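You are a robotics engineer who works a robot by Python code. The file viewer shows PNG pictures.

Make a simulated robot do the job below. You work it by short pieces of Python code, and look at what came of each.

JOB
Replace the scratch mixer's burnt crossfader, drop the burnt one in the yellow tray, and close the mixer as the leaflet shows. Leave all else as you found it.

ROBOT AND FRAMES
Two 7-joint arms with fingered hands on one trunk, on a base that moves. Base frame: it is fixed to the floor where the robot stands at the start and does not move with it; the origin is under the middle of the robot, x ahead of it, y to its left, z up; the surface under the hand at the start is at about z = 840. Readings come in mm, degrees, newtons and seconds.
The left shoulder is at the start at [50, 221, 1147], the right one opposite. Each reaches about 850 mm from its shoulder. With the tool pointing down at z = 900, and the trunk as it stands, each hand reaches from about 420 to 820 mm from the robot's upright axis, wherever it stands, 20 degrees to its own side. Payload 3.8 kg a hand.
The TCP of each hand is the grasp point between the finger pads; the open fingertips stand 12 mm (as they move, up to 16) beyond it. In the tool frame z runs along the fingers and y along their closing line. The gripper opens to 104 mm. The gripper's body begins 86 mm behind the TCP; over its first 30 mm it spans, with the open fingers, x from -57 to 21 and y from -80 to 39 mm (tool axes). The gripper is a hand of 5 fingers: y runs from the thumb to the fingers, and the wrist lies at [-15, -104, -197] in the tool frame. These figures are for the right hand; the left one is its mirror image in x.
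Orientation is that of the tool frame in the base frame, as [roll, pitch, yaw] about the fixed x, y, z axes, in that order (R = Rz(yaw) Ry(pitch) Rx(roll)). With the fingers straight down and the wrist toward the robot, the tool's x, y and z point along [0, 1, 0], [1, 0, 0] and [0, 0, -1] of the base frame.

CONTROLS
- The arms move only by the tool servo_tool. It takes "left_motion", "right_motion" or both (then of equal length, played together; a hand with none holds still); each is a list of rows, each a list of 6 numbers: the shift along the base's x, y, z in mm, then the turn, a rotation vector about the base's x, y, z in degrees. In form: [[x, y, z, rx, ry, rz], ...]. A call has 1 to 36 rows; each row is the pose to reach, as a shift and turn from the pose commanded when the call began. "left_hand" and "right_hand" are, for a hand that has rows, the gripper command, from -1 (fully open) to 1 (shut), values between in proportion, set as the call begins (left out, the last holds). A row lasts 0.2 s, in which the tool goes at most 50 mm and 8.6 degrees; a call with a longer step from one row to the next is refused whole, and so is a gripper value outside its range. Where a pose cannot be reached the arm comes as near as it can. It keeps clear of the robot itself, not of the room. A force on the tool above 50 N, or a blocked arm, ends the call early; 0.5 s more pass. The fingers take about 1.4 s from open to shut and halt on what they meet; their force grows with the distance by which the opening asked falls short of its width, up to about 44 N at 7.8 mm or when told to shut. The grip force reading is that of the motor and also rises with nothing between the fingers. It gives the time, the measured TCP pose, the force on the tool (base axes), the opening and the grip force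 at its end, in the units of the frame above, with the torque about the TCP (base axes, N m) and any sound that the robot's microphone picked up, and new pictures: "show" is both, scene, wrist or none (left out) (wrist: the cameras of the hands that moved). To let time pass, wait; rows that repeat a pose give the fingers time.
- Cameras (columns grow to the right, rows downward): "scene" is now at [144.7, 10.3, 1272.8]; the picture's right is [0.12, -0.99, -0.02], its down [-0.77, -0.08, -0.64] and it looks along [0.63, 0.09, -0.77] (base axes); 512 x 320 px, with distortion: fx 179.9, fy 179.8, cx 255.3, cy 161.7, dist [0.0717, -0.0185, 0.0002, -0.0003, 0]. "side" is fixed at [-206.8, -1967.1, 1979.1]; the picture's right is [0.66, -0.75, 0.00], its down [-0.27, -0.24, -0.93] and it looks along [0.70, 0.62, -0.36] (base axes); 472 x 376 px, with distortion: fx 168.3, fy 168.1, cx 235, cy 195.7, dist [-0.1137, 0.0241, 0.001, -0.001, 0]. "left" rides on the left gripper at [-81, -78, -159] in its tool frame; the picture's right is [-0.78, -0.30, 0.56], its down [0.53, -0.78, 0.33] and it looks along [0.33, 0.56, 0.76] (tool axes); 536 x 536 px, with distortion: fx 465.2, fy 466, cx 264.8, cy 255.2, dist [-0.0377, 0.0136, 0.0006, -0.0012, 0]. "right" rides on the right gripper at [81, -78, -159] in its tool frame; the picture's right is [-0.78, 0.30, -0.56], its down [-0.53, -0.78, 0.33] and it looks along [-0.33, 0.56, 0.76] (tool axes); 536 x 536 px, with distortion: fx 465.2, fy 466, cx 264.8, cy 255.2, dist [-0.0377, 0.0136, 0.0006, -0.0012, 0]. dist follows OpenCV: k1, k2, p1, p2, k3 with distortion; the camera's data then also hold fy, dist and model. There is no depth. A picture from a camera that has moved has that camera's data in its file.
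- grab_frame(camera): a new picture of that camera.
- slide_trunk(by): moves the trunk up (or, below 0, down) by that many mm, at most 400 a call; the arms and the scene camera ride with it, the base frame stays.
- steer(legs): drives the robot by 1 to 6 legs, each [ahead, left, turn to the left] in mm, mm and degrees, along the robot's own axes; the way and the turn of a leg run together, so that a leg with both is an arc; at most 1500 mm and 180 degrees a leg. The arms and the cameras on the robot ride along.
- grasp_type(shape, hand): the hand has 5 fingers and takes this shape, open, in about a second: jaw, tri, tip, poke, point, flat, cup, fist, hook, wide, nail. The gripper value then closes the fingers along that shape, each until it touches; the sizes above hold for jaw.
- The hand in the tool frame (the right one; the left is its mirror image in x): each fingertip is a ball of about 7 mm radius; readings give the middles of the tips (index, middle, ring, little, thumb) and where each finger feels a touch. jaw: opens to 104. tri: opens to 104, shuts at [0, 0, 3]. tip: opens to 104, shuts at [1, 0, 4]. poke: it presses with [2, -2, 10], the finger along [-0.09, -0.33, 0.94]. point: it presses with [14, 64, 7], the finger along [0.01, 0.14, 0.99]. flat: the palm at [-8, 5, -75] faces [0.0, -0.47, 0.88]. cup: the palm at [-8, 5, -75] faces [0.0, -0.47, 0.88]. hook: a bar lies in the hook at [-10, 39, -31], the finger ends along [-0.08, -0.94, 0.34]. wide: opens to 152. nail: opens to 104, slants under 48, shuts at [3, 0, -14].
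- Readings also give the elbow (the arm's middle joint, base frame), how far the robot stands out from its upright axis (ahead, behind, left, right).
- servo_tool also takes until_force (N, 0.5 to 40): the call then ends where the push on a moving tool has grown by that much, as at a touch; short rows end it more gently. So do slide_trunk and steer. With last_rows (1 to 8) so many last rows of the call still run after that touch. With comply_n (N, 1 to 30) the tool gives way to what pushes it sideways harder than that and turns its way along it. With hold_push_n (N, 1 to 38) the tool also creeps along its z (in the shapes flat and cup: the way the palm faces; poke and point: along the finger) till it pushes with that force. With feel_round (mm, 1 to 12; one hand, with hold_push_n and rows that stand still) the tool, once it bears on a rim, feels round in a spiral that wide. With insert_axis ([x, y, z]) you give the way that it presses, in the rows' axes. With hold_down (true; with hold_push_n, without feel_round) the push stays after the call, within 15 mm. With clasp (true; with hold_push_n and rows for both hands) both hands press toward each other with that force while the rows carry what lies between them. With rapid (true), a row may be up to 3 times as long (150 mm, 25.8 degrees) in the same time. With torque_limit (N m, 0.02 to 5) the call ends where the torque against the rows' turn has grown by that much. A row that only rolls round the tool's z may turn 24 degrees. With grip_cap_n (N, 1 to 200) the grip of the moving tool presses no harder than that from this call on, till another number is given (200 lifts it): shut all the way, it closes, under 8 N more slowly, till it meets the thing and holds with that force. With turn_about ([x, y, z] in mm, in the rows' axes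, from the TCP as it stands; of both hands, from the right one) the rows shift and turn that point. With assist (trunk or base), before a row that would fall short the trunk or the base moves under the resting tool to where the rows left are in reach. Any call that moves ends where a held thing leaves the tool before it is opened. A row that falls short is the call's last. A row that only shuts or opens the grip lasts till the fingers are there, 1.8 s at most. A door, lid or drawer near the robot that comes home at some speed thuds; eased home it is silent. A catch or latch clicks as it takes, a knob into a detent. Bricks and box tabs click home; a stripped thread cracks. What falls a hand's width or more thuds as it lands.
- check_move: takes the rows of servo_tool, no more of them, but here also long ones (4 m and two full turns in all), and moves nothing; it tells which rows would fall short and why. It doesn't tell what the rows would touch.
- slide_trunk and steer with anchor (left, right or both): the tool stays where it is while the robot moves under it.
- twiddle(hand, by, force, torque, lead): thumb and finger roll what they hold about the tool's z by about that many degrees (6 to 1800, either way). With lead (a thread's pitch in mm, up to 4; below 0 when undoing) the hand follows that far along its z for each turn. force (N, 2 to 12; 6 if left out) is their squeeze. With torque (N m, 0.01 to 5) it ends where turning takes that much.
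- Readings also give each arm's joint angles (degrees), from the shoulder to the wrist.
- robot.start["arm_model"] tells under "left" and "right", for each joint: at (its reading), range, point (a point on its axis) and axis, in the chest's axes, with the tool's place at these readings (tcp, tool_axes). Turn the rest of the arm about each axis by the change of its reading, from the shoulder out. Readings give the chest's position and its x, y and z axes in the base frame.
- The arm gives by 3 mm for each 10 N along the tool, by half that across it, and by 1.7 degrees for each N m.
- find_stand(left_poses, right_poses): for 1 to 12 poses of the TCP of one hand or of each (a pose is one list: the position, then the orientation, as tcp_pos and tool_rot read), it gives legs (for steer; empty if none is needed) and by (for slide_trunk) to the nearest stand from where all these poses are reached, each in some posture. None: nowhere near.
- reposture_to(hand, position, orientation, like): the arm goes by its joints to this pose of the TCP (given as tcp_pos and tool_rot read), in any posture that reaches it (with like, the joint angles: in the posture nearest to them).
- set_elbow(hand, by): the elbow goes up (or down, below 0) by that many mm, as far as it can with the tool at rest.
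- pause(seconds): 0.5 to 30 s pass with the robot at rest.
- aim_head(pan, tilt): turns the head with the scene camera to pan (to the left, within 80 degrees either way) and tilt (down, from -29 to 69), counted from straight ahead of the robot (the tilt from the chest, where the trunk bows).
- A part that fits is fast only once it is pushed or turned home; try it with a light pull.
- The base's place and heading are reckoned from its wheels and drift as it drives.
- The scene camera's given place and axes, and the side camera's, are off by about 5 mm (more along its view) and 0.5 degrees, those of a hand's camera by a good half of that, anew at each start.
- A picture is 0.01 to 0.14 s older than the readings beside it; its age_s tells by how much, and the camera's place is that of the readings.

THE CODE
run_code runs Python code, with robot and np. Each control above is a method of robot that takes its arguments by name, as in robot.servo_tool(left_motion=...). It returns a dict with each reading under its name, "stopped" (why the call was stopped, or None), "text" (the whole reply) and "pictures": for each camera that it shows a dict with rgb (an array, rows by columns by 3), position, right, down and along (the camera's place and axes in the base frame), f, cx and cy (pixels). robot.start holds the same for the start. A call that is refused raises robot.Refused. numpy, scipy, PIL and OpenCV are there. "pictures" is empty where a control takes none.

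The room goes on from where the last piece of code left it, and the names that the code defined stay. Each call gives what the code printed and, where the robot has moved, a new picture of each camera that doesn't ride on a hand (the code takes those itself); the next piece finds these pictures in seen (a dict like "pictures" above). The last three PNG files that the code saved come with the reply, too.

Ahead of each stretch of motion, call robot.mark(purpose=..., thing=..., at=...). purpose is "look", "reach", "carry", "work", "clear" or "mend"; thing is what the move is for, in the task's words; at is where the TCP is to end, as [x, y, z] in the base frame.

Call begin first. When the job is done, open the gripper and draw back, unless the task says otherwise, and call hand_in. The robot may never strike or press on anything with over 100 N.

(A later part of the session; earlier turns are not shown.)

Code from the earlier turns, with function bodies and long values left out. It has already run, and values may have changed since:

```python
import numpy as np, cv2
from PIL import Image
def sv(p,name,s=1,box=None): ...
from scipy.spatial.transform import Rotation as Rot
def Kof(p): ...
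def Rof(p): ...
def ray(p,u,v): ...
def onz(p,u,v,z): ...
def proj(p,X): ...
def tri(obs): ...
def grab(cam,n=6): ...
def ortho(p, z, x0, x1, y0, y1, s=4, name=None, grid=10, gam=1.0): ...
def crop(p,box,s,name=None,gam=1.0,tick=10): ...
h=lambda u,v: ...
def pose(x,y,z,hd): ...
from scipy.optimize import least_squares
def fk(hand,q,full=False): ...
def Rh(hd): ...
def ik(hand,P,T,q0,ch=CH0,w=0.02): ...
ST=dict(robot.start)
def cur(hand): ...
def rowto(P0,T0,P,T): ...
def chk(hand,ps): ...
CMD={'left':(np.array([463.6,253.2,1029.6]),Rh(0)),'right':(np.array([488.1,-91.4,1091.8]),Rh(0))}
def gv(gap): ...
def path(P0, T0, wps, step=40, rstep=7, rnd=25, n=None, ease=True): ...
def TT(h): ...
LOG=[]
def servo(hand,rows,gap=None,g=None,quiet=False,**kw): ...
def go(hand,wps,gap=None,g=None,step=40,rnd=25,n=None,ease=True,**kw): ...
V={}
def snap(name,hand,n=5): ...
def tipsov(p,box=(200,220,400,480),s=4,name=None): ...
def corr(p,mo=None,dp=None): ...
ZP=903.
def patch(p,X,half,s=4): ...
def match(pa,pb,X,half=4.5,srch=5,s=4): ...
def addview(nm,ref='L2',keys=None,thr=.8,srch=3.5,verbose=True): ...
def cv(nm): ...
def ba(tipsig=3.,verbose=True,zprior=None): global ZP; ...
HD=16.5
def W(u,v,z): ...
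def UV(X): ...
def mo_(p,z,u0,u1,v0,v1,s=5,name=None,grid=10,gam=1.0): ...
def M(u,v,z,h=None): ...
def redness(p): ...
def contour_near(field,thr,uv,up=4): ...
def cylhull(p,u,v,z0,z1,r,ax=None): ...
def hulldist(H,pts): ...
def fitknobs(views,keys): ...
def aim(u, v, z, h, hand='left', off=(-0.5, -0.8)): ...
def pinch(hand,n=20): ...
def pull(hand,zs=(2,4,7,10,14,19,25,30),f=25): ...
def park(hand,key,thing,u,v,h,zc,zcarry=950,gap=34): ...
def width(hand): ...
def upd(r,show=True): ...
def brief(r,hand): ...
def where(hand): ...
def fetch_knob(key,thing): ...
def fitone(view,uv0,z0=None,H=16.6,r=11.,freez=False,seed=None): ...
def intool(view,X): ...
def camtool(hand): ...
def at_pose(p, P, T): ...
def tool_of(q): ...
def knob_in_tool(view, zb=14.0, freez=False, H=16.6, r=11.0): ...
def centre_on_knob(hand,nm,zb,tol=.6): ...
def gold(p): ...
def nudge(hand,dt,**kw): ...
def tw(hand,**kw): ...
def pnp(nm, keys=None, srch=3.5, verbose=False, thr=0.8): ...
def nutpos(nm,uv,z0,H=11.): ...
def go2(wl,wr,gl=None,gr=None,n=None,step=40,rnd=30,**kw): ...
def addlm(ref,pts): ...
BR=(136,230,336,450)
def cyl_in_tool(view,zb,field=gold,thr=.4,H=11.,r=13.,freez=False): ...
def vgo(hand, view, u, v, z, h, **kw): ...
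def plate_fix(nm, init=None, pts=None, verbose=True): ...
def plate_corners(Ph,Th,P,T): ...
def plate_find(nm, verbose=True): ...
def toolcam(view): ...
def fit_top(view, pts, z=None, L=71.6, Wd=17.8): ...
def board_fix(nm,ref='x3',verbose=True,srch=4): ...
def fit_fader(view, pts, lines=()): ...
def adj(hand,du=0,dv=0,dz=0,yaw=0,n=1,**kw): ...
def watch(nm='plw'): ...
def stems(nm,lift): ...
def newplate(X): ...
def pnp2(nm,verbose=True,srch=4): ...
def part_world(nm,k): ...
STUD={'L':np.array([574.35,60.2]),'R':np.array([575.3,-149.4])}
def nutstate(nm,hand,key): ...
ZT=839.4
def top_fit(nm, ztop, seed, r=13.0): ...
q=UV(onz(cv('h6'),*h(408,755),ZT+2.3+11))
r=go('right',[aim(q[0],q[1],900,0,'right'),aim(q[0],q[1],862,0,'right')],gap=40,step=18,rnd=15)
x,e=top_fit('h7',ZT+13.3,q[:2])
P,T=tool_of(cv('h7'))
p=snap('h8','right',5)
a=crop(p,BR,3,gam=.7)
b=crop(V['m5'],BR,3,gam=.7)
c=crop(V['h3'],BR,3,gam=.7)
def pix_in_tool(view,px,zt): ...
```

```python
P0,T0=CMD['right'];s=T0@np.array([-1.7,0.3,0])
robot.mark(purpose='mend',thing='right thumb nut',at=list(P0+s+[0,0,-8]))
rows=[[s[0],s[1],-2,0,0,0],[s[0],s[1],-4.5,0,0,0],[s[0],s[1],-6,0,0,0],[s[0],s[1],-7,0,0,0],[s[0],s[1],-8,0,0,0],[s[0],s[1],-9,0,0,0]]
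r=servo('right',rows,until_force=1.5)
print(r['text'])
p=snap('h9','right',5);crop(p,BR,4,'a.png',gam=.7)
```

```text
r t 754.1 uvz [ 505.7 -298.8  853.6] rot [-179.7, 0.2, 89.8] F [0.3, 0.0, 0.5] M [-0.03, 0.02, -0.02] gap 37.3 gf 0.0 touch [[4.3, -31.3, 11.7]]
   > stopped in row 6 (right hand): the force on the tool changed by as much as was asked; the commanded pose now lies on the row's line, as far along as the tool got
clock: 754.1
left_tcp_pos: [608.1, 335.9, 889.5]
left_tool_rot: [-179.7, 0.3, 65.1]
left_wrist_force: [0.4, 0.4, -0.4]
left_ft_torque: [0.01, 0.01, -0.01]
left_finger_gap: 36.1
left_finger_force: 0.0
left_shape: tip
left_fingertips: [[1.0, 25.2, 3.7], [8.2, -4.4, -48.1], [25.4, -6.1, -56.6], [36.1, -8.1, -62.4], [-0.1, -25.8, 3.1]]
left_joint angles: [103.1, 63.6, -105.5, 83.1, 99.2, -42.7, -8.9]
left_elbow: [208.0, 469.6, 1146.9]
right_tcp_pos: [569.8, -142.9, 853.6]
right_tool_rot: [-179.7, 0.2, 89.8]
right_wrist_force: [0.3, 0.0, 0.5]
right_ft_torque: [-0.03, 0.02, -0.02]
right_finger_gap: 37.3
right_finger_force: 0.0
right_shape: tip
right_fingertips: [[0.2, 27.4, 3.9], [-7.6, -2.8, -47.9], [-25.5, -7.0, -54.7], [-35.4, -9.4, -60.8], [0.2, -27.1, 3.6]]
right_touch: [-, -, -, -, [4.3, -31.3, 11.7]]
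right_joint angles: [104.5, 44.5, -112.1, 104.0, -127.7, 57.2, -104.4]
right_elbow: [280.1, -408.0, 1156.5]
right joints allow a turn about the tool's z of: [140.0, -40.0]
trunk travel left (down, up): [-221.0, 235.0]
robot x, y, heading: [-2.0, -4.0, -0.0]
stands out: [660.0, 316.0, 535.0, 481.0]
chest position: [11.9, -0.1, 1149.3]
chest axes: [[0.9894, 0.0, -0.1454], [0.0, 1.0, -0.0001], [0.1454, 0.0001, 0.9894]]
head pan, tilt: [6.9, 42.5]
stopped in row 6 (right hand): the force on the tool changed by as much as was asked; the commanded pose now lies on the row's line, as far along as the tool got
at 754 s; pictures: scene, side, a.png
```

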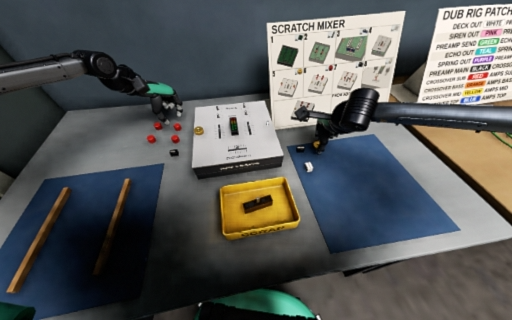

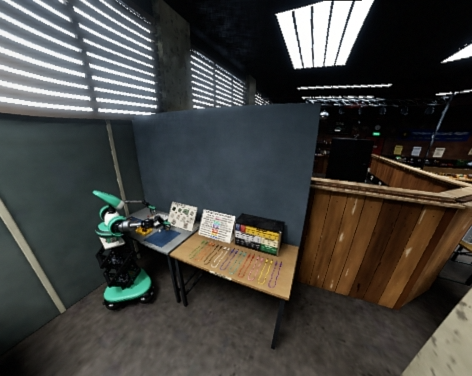

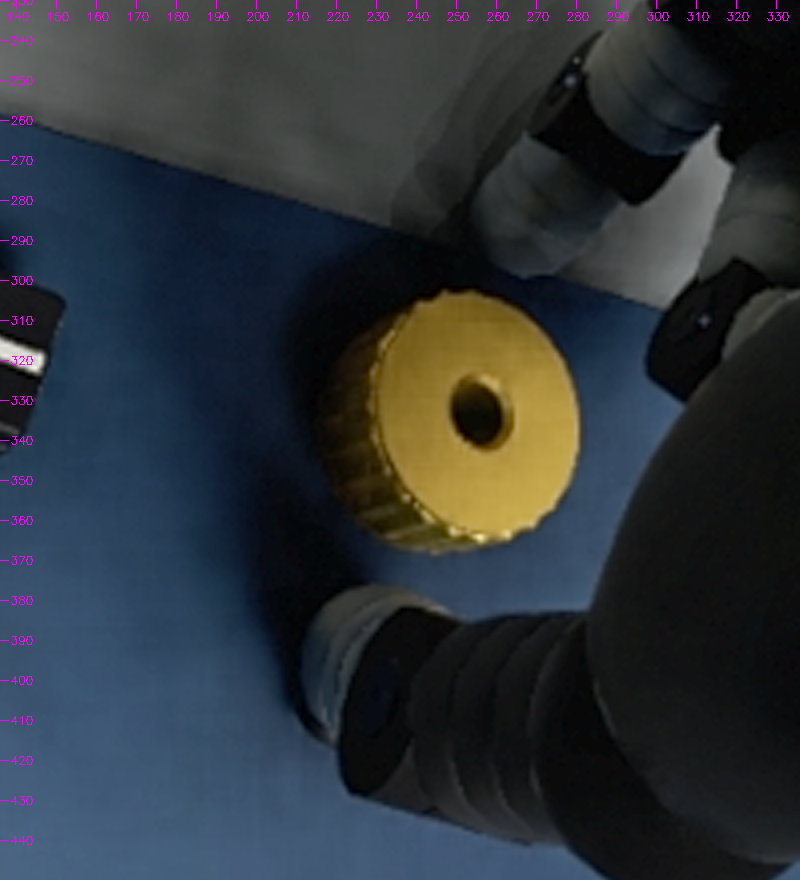

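```python
for zt in (0.7,1.5,2.5): print('now',pix_in_tool('h9',(256.3,333),zt))
robot.mark(purpose='mend',thing='right thumb nut',at=list(cur('right')[0]+[0,0,.5]))
r=servo('right',[[0,0,0.5,0,0,0]],g=1,grip_cap_n=10)
print(ST['right_touch'],ST['right_fingertips'],width('right'))
p=snap('h10','right',5);a=crop(p,BR,4,gam=.7);b=crop(V['m5'],BR,4,gam=.7);Image.fromarray(np.hstack([a,b])).save('a.png')
```

```text
now [ 0.17 -1.22  0.7 ]
now [-0.23 -0.82  1.5 ]
now [-0.73 -0.31  2.5 ]
r t 755.0 uvz [ 507.9 -298.   856.3] rot [180.0, 0.4, 89.8] F [2.7, 0.9, 2.5] M [0.0, -0.06, 0.02] gap 15.7 gf 1.9 touch [[1.1, 20.0, 12.2], [-0.1, -12.1, 4.2]]
[[1.1, 20.0, 12.2], None, None, None, [-0.1, -12.1, 4.2]] [[0.7, 19.3, 4.0], [-7.7, -2.5, -48.2], [-25.5, -7.0, -54.7], [-35.4, -9.4, -60.8], [0.8, -18.9, 4.4]] 33.103625179125025
at 755 s; pictures: scene, side, a.png
```

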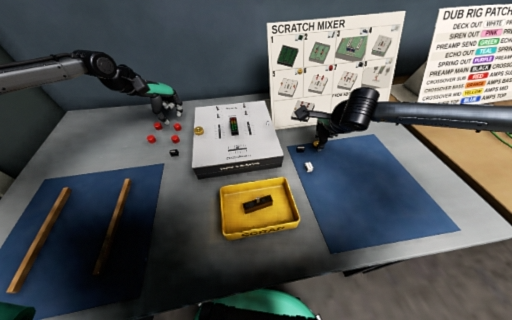

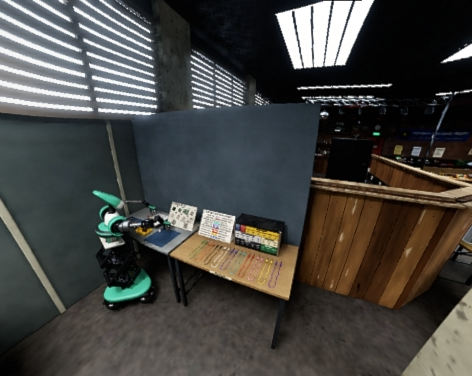

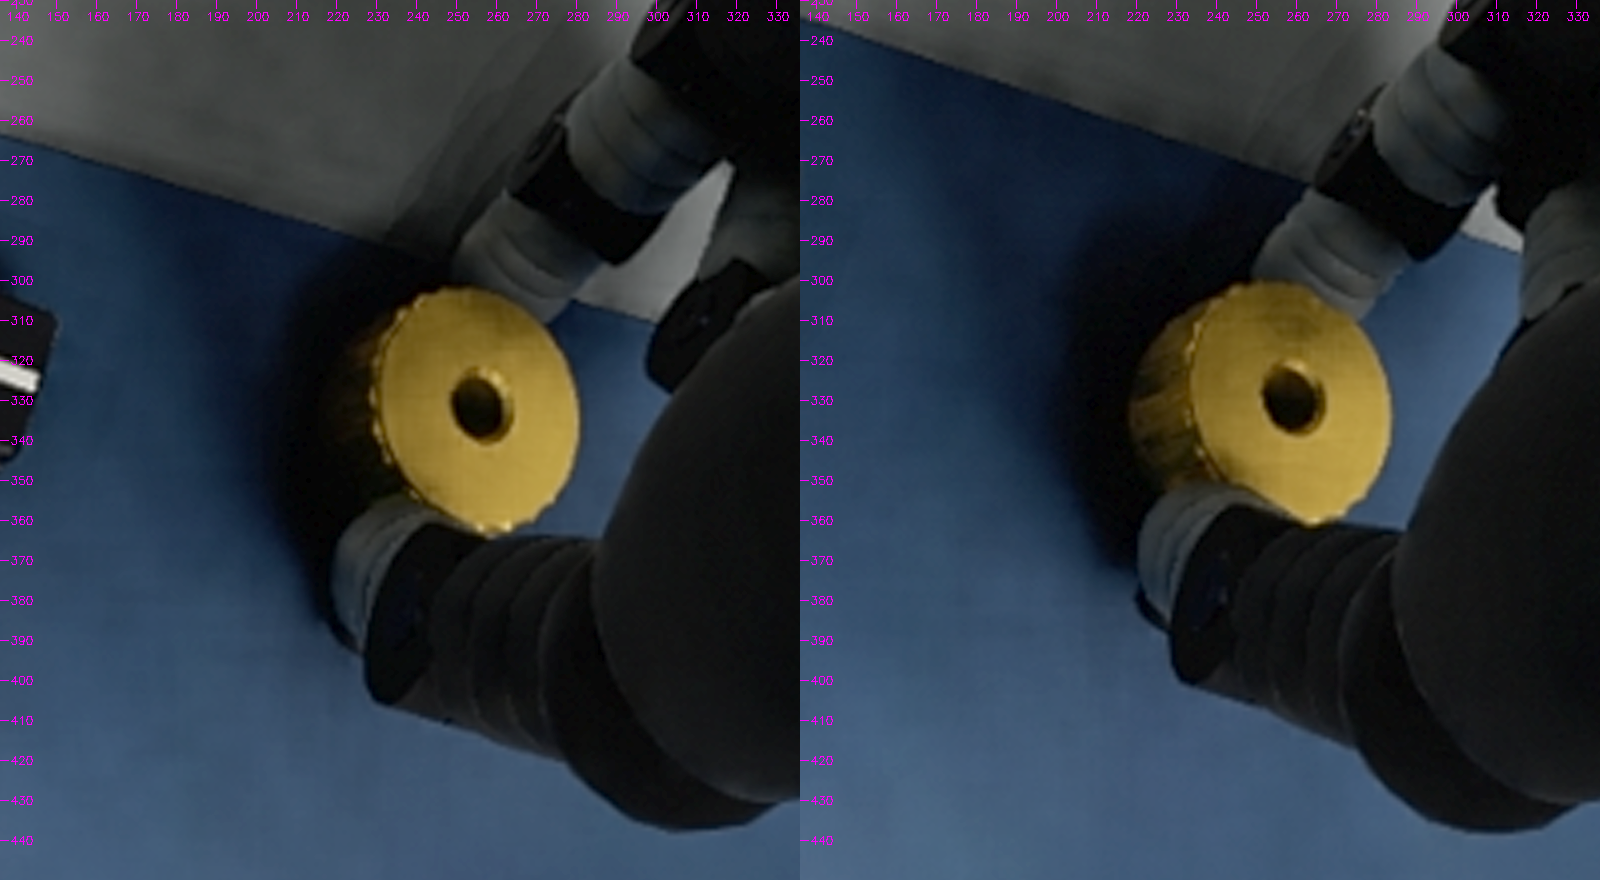

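```python
robot.mark(purpose='carry',thing='right thumb nut',at=list(cur('right')[0]+[0,0,10]))
r=servo('right',[[0,0,z,0,0,0] for z in (0,1.5,4,7,10)])
print(ST['right_touch'],ST['right_fingertips'],width('right'))
p=snap('h11','right',5);a=crop(p,BR,4,gam=.7);b=crop(V['m5'],BR,4,gam=.7);Image.fromarray(np.hstack([a,b])).save('a.png')
```

```text
r t 756.4 uvz [ 506.  -300.   865.4] rot [-179.8, 0.2, 89.8] F [-0.5, -1.0, -0.7] M [0.01, 0.01, 0.02] gap 16.4 gf 9.9 touch [[-0.3, 12.3, 4.8], [-0.2, -13.2, 3.5]]
[[-0.3, 12.3, 4.8], None, None, None, [-0.2, -13.2, 3.5]] [[-0.4, 15.6, 5.1], [-9.0, -3.2, -58.7], [-25.0, -5.7, -64.2], [-35.1, -6.7, -69.9], [0.1, -18.3, 3.2]] 25.533311575273586
at 756 s; pictures: scene, side, a.png
```

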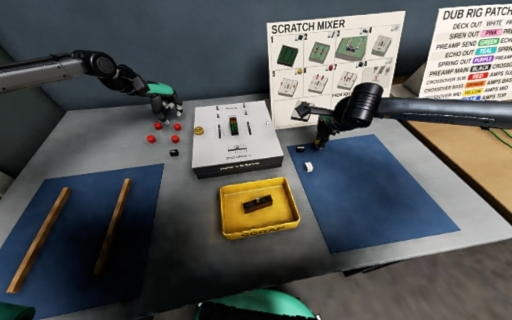

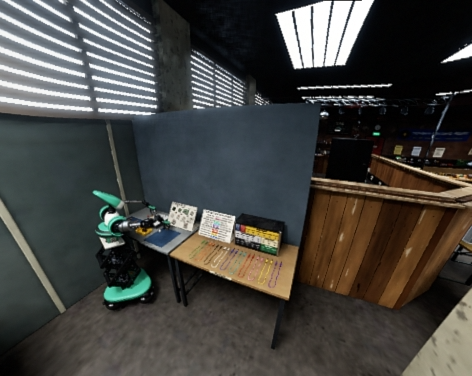

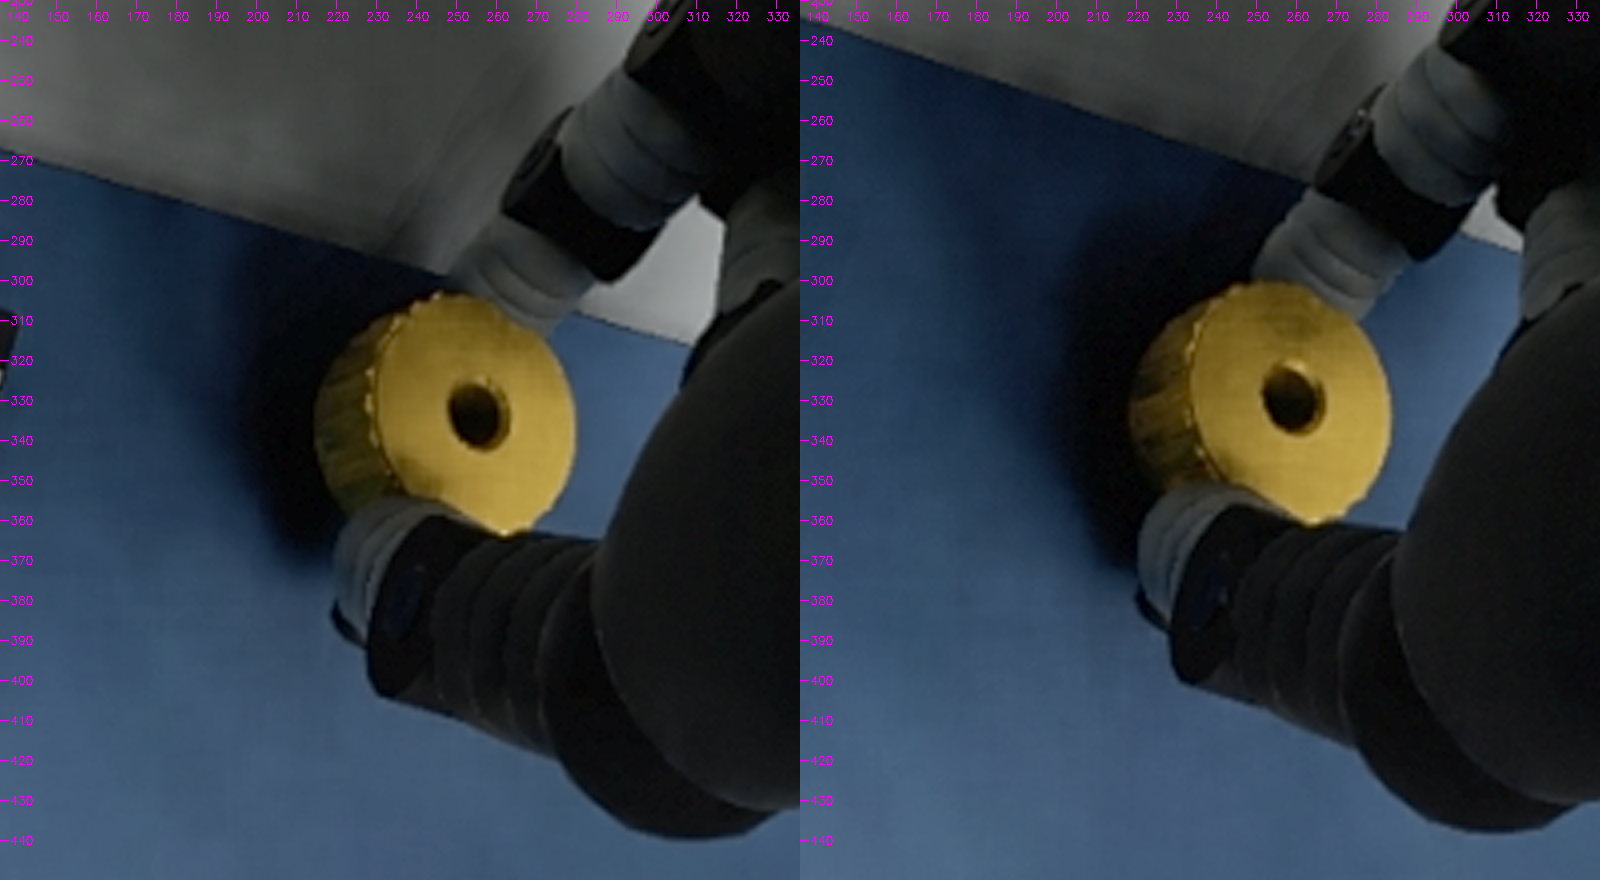

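```python
for k in ['pre_nutR','m0','m4']: print(k,UV(V[k]['tcp'][0]).round(1),Rot.from_matrix(V[k]['tcp'][1]).as_euler('xyz',degrees=True).round(1))
tgt=M(*STUD['R'],932,0)
robot.mark(purpose='carry',thing='right thumb nut',at=list(tgt[:3]))
r=go('right',[M(508,-296,935,0),M(560,-180,948,0),M(*STUD['R'],946,0),tgt],step=22,rnd=20)
print(ST['right_touch'],width('right'))
p=snap('h12','right',5);crop(p,BR,4,'a.png',gam=.8);P,T=pnp2('h12')
```

```text
pre_nutR [ 573.9 -148.7  921.7] [-179.7    0.2   89.9]
m0 [ 575.1 -149.6  916. ] [-179.8    0.1   90. ]
m4 [ 575.7 -148.1  923.8] [179.9  -0.3 120. ]
r t 759.7 uvz [ 576.5 -148.8  934.4] rot [179.9, -0.1, 90.3] F [0.2, 0.0, 0.1] M [-0.02, -0.02, 0.01] gap 16.4 gf 9.5 touch [[-0.5, 12.0, 4.5], [0.3, -12.8, 2.7]]
[[-0.5, 12.0, 4.5], None, None, None, [0.3, -12.8, 2.7]] 24.878102821557757
h12 16 marks med 0.12 tcp [ 576.17 -149.13  933.39] [179.81  -0.16  90.4 ]
at 760 s; pictures: scene, side, a.png
```

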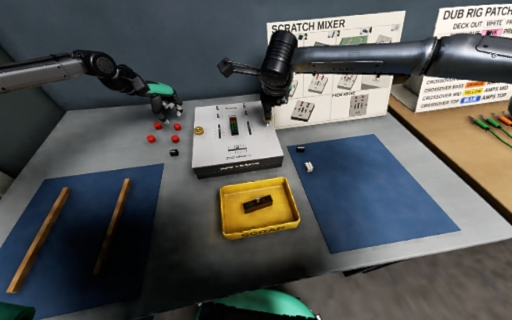

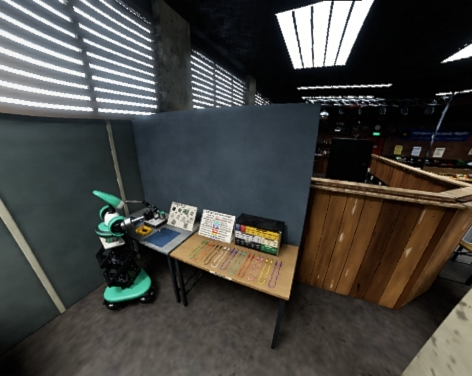

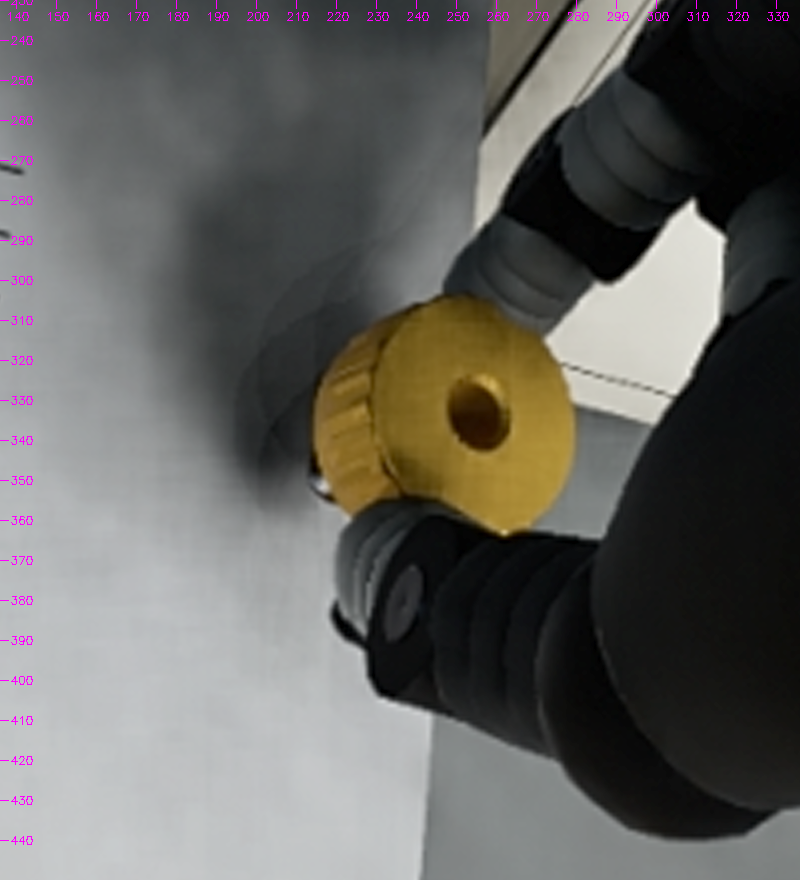

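```python
print(cyl_in_tool('h12',13,freez=True))
for zb in (12,13,14):
    k=cyl_in_tool('h12',zb);print(k,part_world('h12',k).round(2),pix_in_tool('h12',(255.6,333.5),zb-11))
for nm in ['pre_nutR','m0','m3','m4']:
    try:
        print(nm,UV(tool_of(cv(nm))[0]).round(2),cyl_in_tool(nm,13,freez=True))
    except Exception as e: print(nm,e)
```

```text
[ 1.25 -2.41 11.03]
[ 0.72 -1.82 12.  ] [ 574.67 -147.91  921.39] [ 0.26 -1.44  1.  ]
[ 0.22 -1.26 13.  ] [ 575.07 -148.55  920.39] [-0.24 -0.94  2.  ]
[-0.3  -0.65 14.  ] [ 575.52 -149.21  919.39] [-0.74 -0.43  3.  ]
pre_nutR [ 573.76 -149.42  921.26] [ 1.27  0.9  17.68]
m0 [ 575.09 -149.32  916.19] [ 0.86 -0.4  12.43]
m3 [ 574.84 -149.08  918.64] [ 2.12 -1.37  8.68]
m4 [ 575.26 -148.27  923.5 ] [ 1.72 -1.53  8.12]
at 760 s; pictures: none, as the robot has not moved
```

```python
d=W(0.5,-1.1,0)
robot.mark(purpose='carry',thing='right thumb nut',at=list(W(575.7,-149.9,919)))
rows=[[d[0],d[1],-z,0,0,0] for z in (1.5,3,4,5,6,7,8,9,10,11,12,13,14,15,16)]
r=servo('right',rows,until_force=2)
print(ST['right_touch'],width('right'))
t=nutstate('h13','right','R');crop(V['h13'],BR,4,'a.png',gam=.8)
k=cyl_in_tool('h13',12,freez=True);print(k,part_world('h13',k))
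```

```text
r t 763.1 uvz [ 575.9 -148.8  920.1] rot [179.8, -0.2, 90.3] F [-1.3, 1.0, -0.1] M [0.0, -0.03, 0.0] gap 15.7 gf 10.0 touch [[-0.5, 11.2, 5.6], [0.0, -13.6, 3.1]]
   > stopped in row 14 (right hand): the force on the tool changed by as much as was asked; the commanded pose now lies on the row's line, as far along as the tool got
[[-0.5, 11.2, 5.6], None, None, None, [0.0, -13.6, 3.1]] 24.930703961180075
h13 16 marks med 0.13 tcp [ 576.84 -149.98  919.77] [179.77  -0.17  90.47]
  nut bottom over plate 3.97 in tool [ 0.1 -1.7 13.5]
[ 1.52 -2.67 11.19] [ 574.74807337 -147.76425455  908.57058712]
at 763 s; pictures: scene, side, a.png
```

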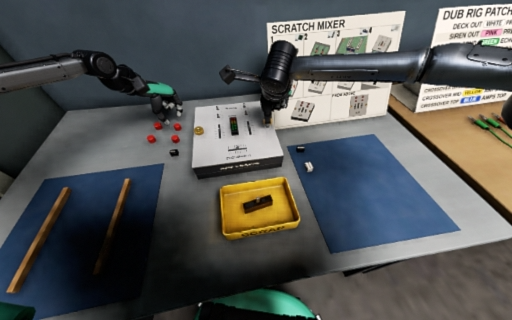

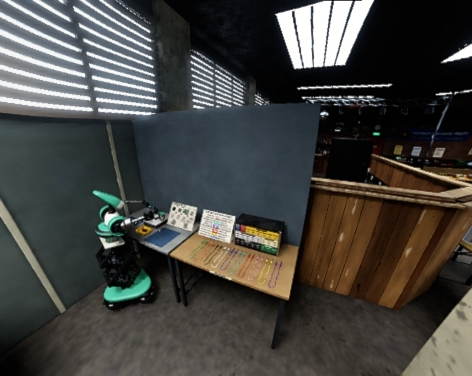

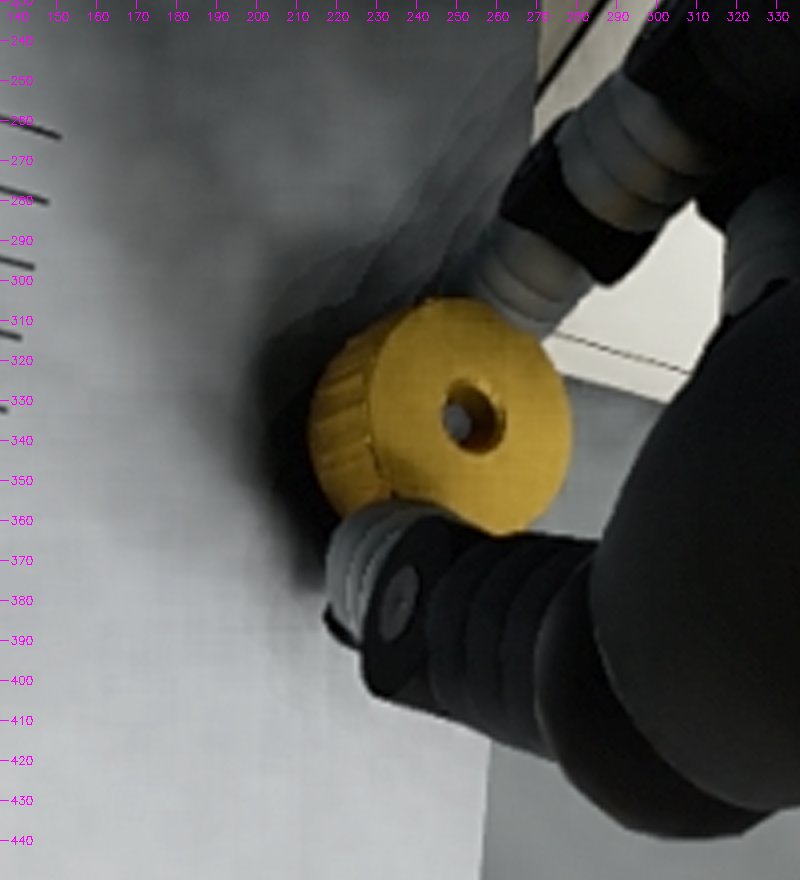

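```python
robot.mark(purpose='work',thing='right thumb nut',at=list(W(575.5,-149.4,918)))
rows=[[-0.9,0.5,-z,0,0,0] for z in (0,0.7,1.4,2.1,2.8,3.5)]
r=servo('right',rows,until_force=2.5)
print(ST['right_touch'],width('right'))
t=nutstate('h14','right','R');crop(V['h14'],BR,4,'a.png',gam=.8)
```

```text
r t 764.5 uvz [ 575.4 -148.5  920. ] rot [179.8, -0.2, 90.3] F [0.9, 0.1, 1.2] M [-0.01, -0.05, 0.01] gap 15.6 gf 10.2 touch [[0.2, 12.0, 5.1], [0.9, -13.5, 3.0]]
   > stopped in row 5 (right hand): the force on the tool changed by as much as was asked; the commanded pose now lies on the row's line, as far along as the tool got
[[0.2, 12.0, 5.1], None, None, None, [0.9, -13.5, 3.0]] 25.595898108876742
h14 16 marks med 0.13 tcp [ 576.35 -149.76  919.63] [179.69  -0.18  90.44]
  nut bottom over plate 3.87 in tool [ 0.  -1.2 13.4]
at 764 s; pictures: scene, side, a.png
```

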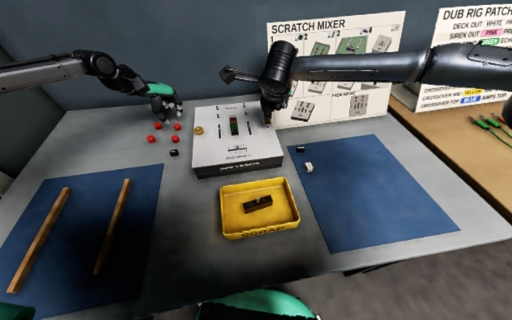

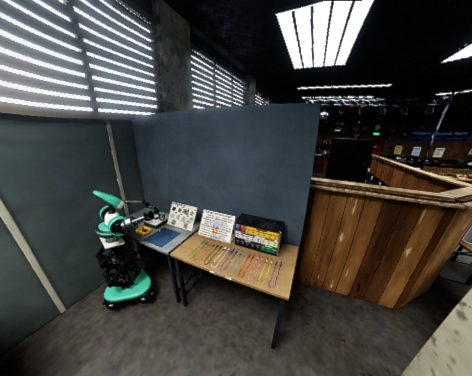

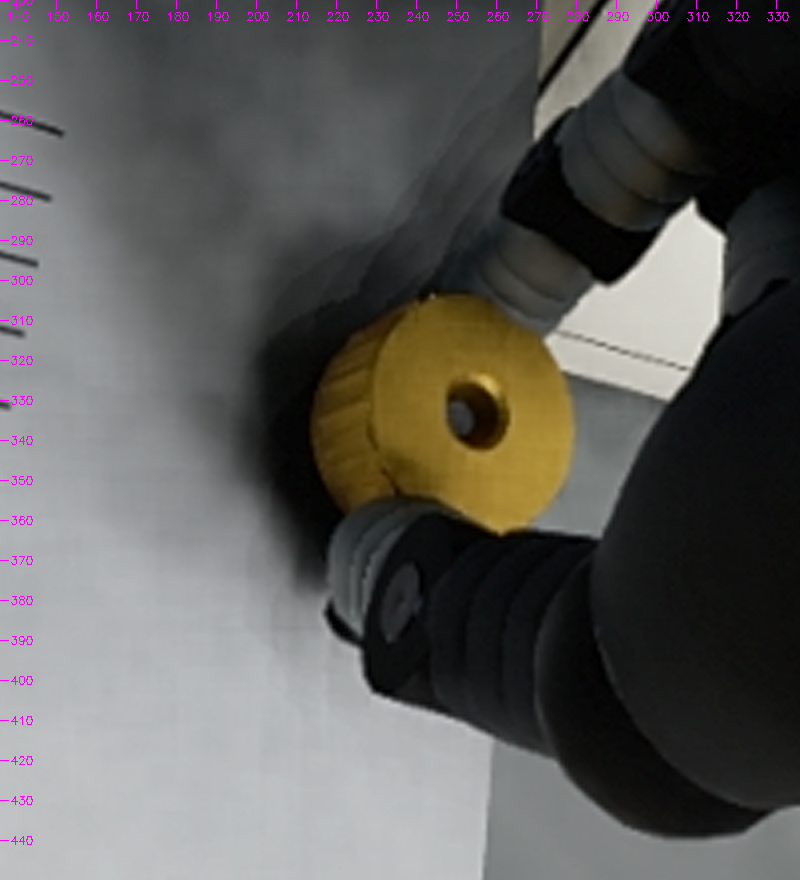

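```python
for L in LOG:
    if L[1]=='tw': print(L[0],L[2],[l for l in L[3].split('\n') if ':' not in l[:22] or 'roll' in l or 'stop' in l][-3:])
robot.mark(purpose='work',thing='right thumb nut',at=list(W(575.5,-149.4,916)))
r=tw('right',by=1800,force=8,lead=1.0,torque=0.12)
print(r['text'][-500:])
t=nutstate('h15','right','R');crop(V['h15'],BR,4,'a.png',gam=.8)
```

```text
left {'by': -720, 'force': 8, 'lead': -1.0} ['trunk travel left (down, up): [-228.0, 228.0]', 'fingers rolled: -720.0']
left {'by': -1440, 'force': 7, 'lead': -1.0} ['trunk travel left (down, up): [-221.0, 235.0]', 'fingers rolled: -830.0', 'stopped: it has come off its thread and is still held']
right {'by': -1800, 'force': 7, 'lead': -0.6} ['trunk travel left (down, up): [-222.0, 234.0]', 'fingers rolled: -380.0']
right {'by': -1800, 'force': 7, 'lead': -0.6} ['trunk travel left (down, up): [-222.0, 234.0]', 'fingers rolled: -360.0']
right {'by': -1800, 'force': 7, 'lead': -0.6} ['trunk travel left (down, up): [-222.0, 234.0]', 'fingers rolled: -360.0']
right {'by': -1800, 'force': 7, 'lead': -0.6} ['trunk travel left (down, up): [-222.0, 234.0]', 'fingers rolled: -370.0']
right {'by': -720, 'force': 7, 'lead': -0.6} ['trunk travel left (down, up): [-222.0, 234.0]', 'fingers rolled: -130.0', 'stopped: it has come off its thread and is still held']
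left {'by': 1800, 'force': 8, 'lead': 1.0, 'torque': 0.12} ['trunk travel left (down, up): [-222.0, 234.0]', 'fingers rolled: 1107.0']
left {'by': 720, 'force': 10, 'lead': 0.5, 'torque': 0.12} ['trunk travel left (down, up): [-222.0, 234.0]', 'fingers rolled: 161.0', 'stopped: the twist at the wrist rose to the torque asked for']
left {'by': 90, 'force': 12, 'torque': 0.2} ['trunk travel left (down, up): [-222.0, 234.0]', 'fingers rolled: 67.0', 'stopped: the twist at the wrist rose to the torque asked for']
r t 834.4 uvz [ 575.5 -148.3  914.7] rot [179.8, -0.6, 53.7] F [-0.39, -0.62, 1.31] M [-0.02, 0.01, -0.04] gap 30.0 gf 0.0 touch [[1.3, -25.2, 12.2]]
   > fingers rolled: 1155.0
   > strokes: 29
   > stopped: the twist at the wrist rose to the torque asked for
 -, [1.3, -25.2, 12.2]]
right_joint angles: [105.2, 4.5, -104.5, 73.0, -115.4, 88.2, -72.6]
right_elbow: [342.9, -216.0, 1171.4]
trunk travel left (down, up): [-221.0, 235.0]
robot x, y, heading: [-2.0, -4.0, -0.0]
stands out: [660.0, 316.0, 535.0, 306.0]
chest position: [12.0, -0.1, 1149.2]
chest axes: [[0.9893, 0.0, -0.1456], [0.0, 1.0, -0.0001], [0.1456, 0.0001, 0.9893]]
head pan, tilt: [6.9, 42.5]
fingers rolled: 1155.0
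strokes: 29
stopped: the twist at the wrist rose to the torque asked for
h15 11 marks med 0.2 tcp [ 575.62 -149.3   915.2 ] [179.8   -0.62  53.8 ]
  nut bottom over plate 0.37 in tool [-0.4 -0.2 12.5]
at 834 s; pictures: scene, side, a.png
```

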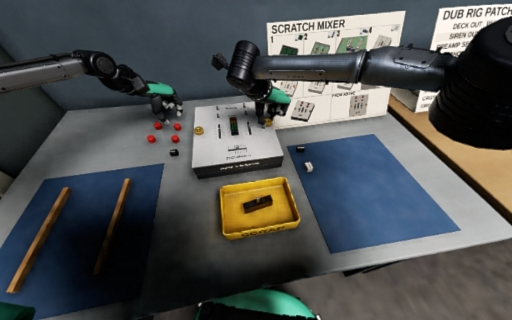

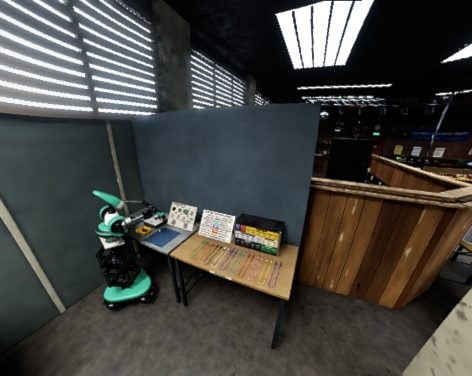

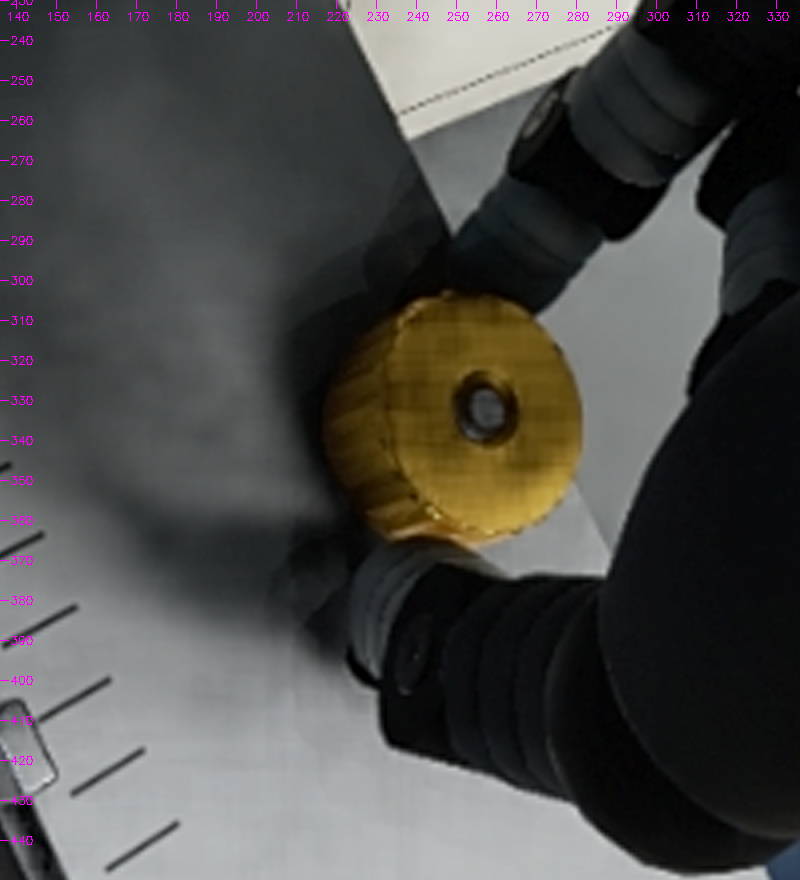

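```python
ims=[crop(V[k],(205,290,295,380),6,gam=.8) for k in ['pre_nutR','m0','h15']]
Image.fromarray(np.hstack(ims)).save('a.png')
def nut_h(nm,key,hand):
    p=cv(nm);P,T=tool_of(p)
    c=contour_near(gold(p),.4,proj(p,W(*STUD[key],ZP+12)+T@np.array([-7 if hand=='left' else 7,5,0]))[0])
    g=lambda x:hulldist(cylhull(p,*STUD[key],x[0],x[0]+11,13.),c)
    return least_squares(g,[ZP+1.],loss='soft_l1',f_scale=.5,diff_step=1e-5).x[0]-ZP
for k in ['pre_nutR','m0','h15']: print(k,nut_h(k,'R','right'))
Image.fromarray(V['h15']['rgb']).save('b.png')
ims=[crop(V[k],(235,290,325,380),6,gam=.8) for k in ['pre_nutL','n0','g7','g8','g9','g10']]
Image.fromarray(np.vstack([np.hstack(ims[:3]),np.hstack(ims[3:])])).save('c.png')
```

```text
pre_nutR 0.02580460934984785
m0 0.09908706360306496
h15 0.3743053008097377
at 834 s; pictures: a.png, b.png, c.png
```

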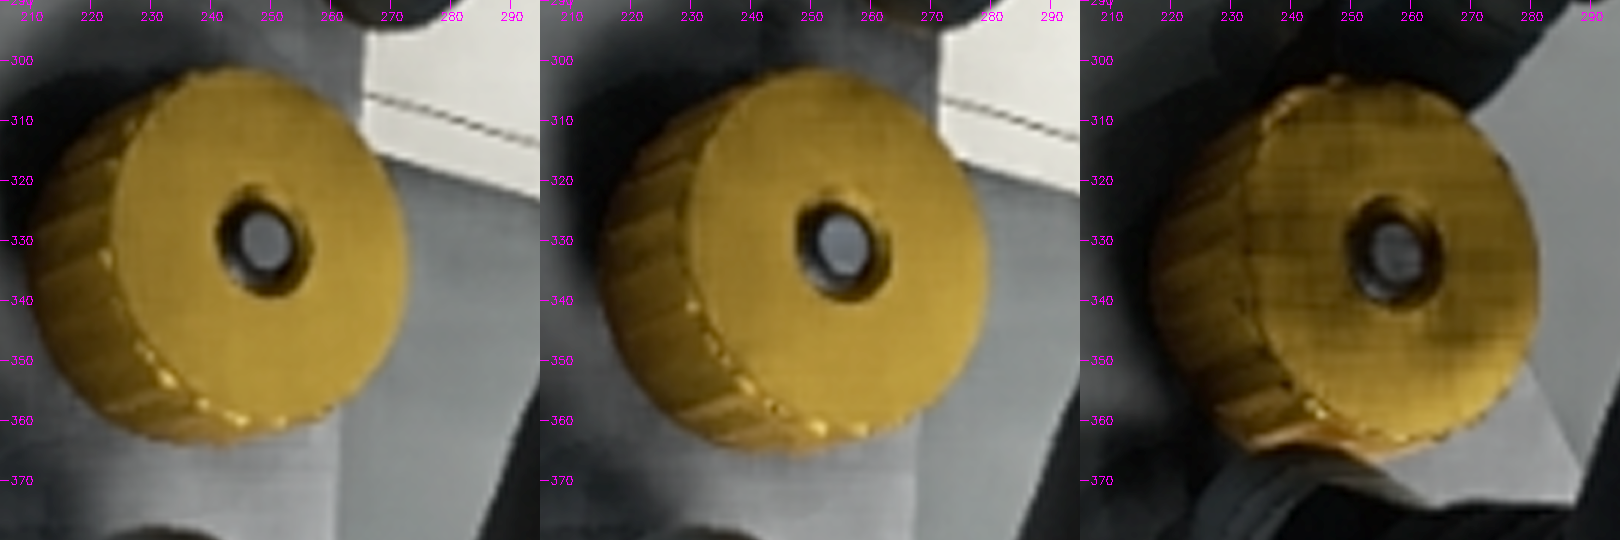

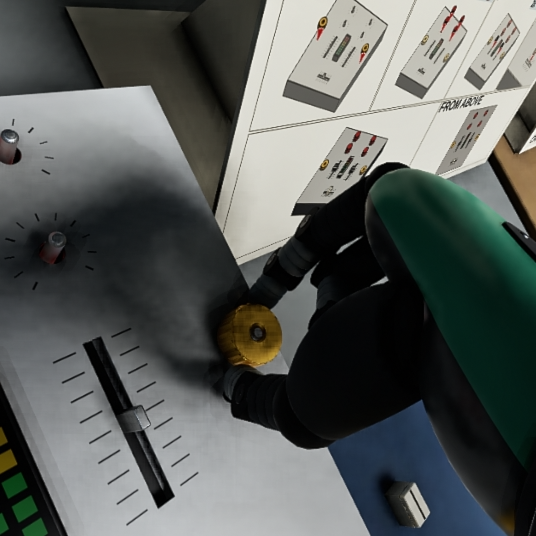

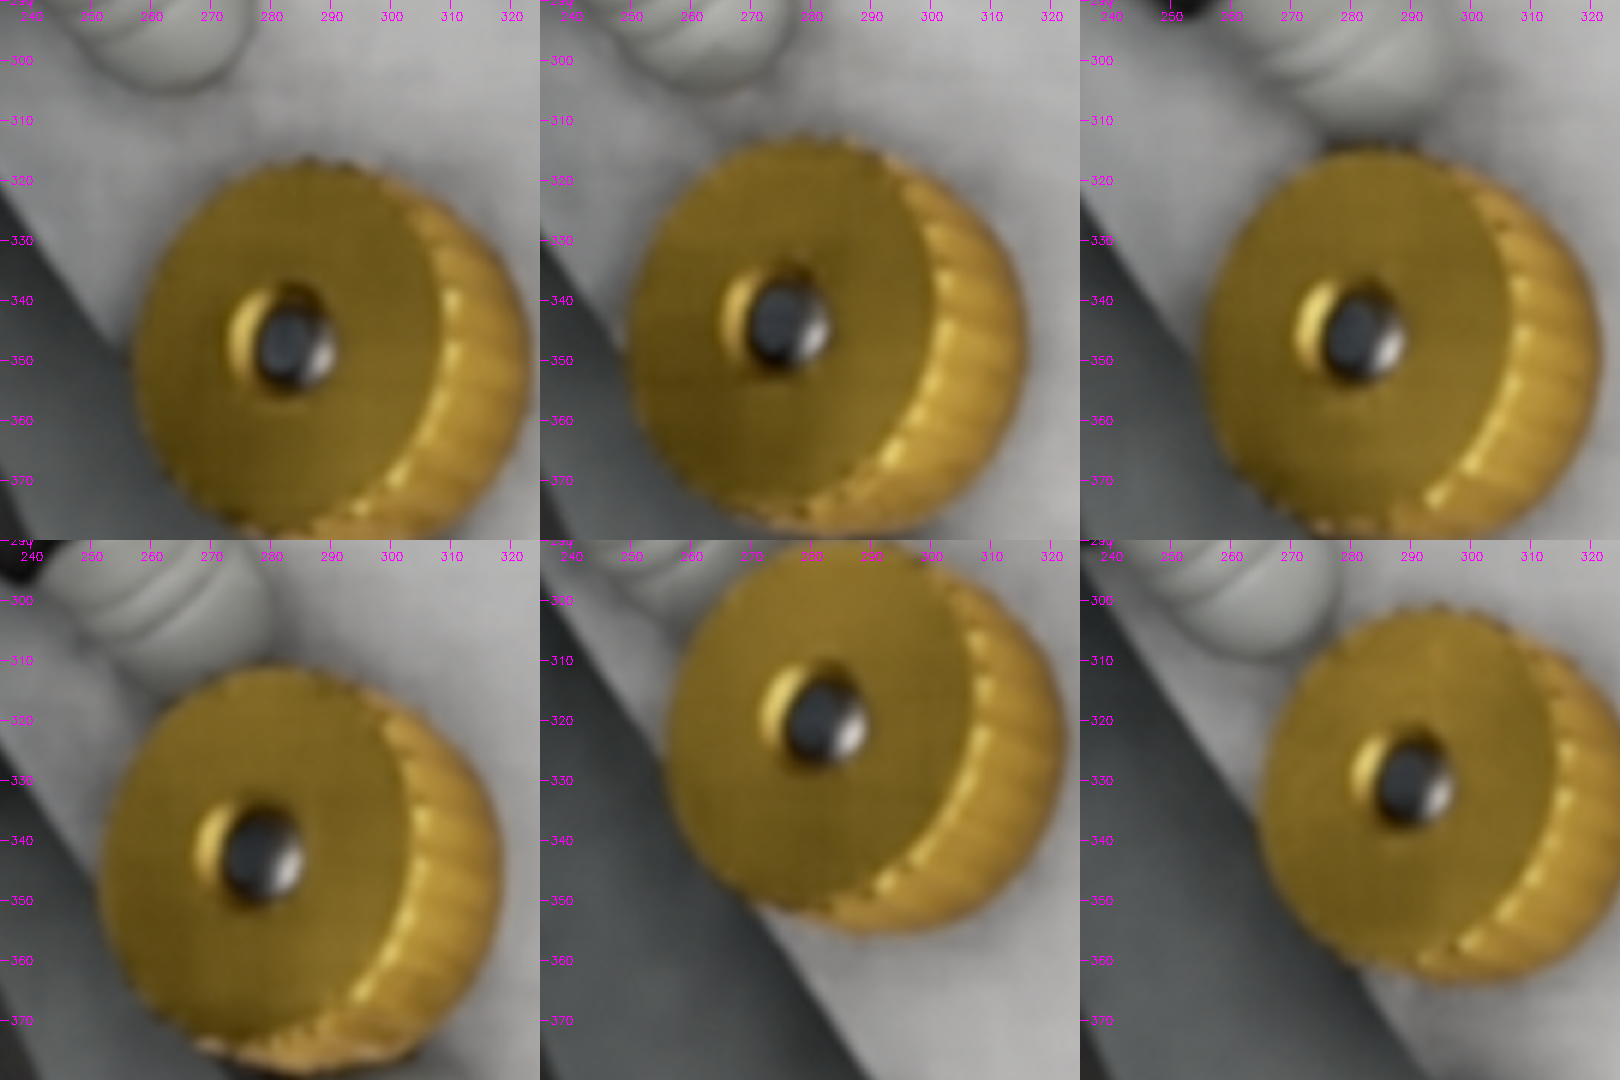

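```python
P0,T0=CMD['right']
robot.mark(purpose='work',thing='right thumb nut',at=list(P0+[0,0,1.5]))
rows=[[0,0,2.0*min(1,i/2),0,0,a] for i,a in enumerate((2,8,15,22,29,34,36),1)]
r=servo('right',rows,gap=34)
t=nutstate('h16','right','R');crop(V['h16'],BR,4,'a.png',gam=.8)
```

```text
r t 836.2 uvz [ 575.  -148.5  916.2] rot [-180.0, -0.6, 89.7] F [-1.1, -0.9, 0.5] M [-0.03, -0.03, 0.02] gap 35.7 gf 0.0 touch []
h16 16 marks med 0.13 tcp [ 575.57 -148.49  916.76] [179.93  -0.56  89.87]
  nut bottom over plate 0.29 in tool [-1.1 -0.  14.1]
at 836 s; pictures: scene, side, a.png
```

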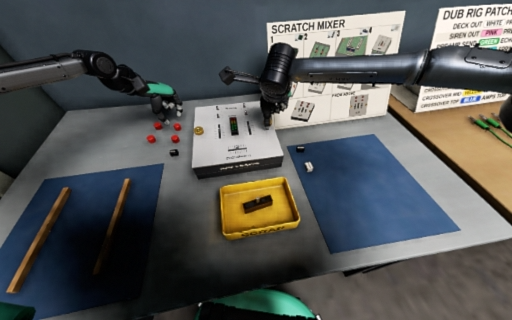

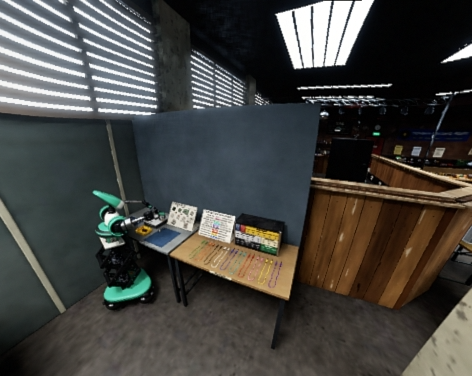

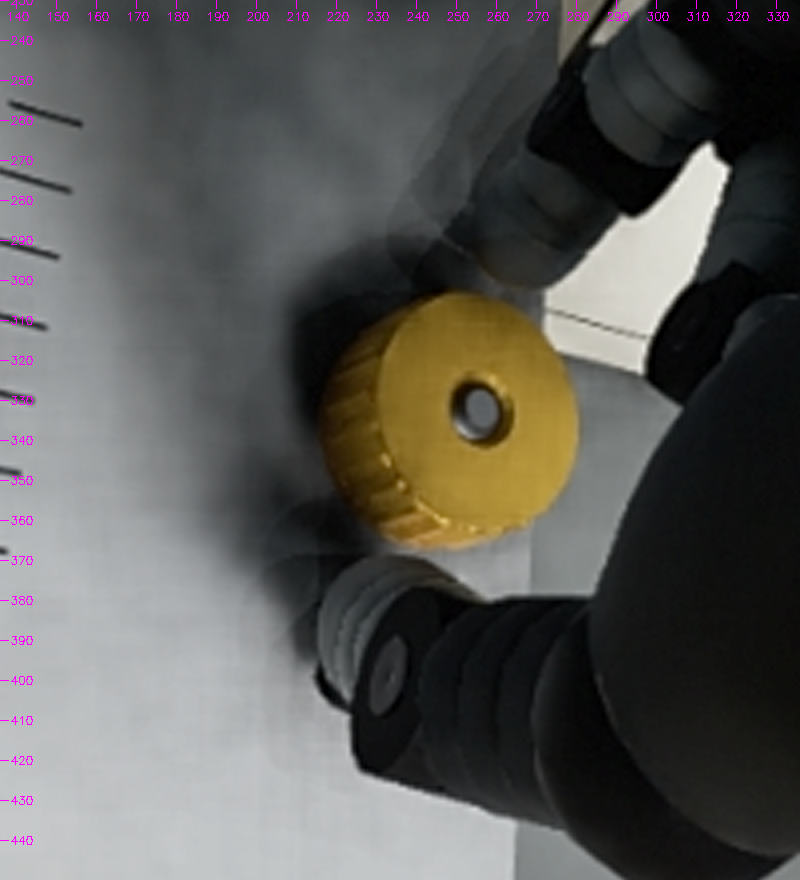

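```python
robot.mark(purpose='work',thing='right thumb nut',at=list(W(575.3,-149.4,915.9)))
nudge('right',[-1.0,0.4,0.8],quiet=True)
r=tw('right',by=240,force=10,torque=0.12)
t=nutstate('h17','right','R')
ims=[crop(V[k],(235,312,277,354),12,gam=.8) for k in ['m0','h16','h17']]
Image.fromarray(np.hstack(ims)).save('a.png');crop(V['h17'],BR,4,'b.png',gam=.8)
```

```text
r t 842.6 uvz [ 576.1 -149.2  916.4] rot [-180.0, -0.6, 89.7] F [0.95, -0.18, 0.05] M [0.02, 0.02, 0.02] gap 32.1 gf 0.1 touch []
   > fingers rolled: 25.0
   > strokes: 1
   > stopped: the twist at the wrist rose to the torque asked for
h17 17 marks med 0.09 tcp [ 575.88 -149.7   916.64] [179.99  -0.54  89.84]
  nut bottom over plate 0.64 in tool [-0.  -0.6 13.7]
at 843 s; pictures: scene, side, a.png, b.png
```

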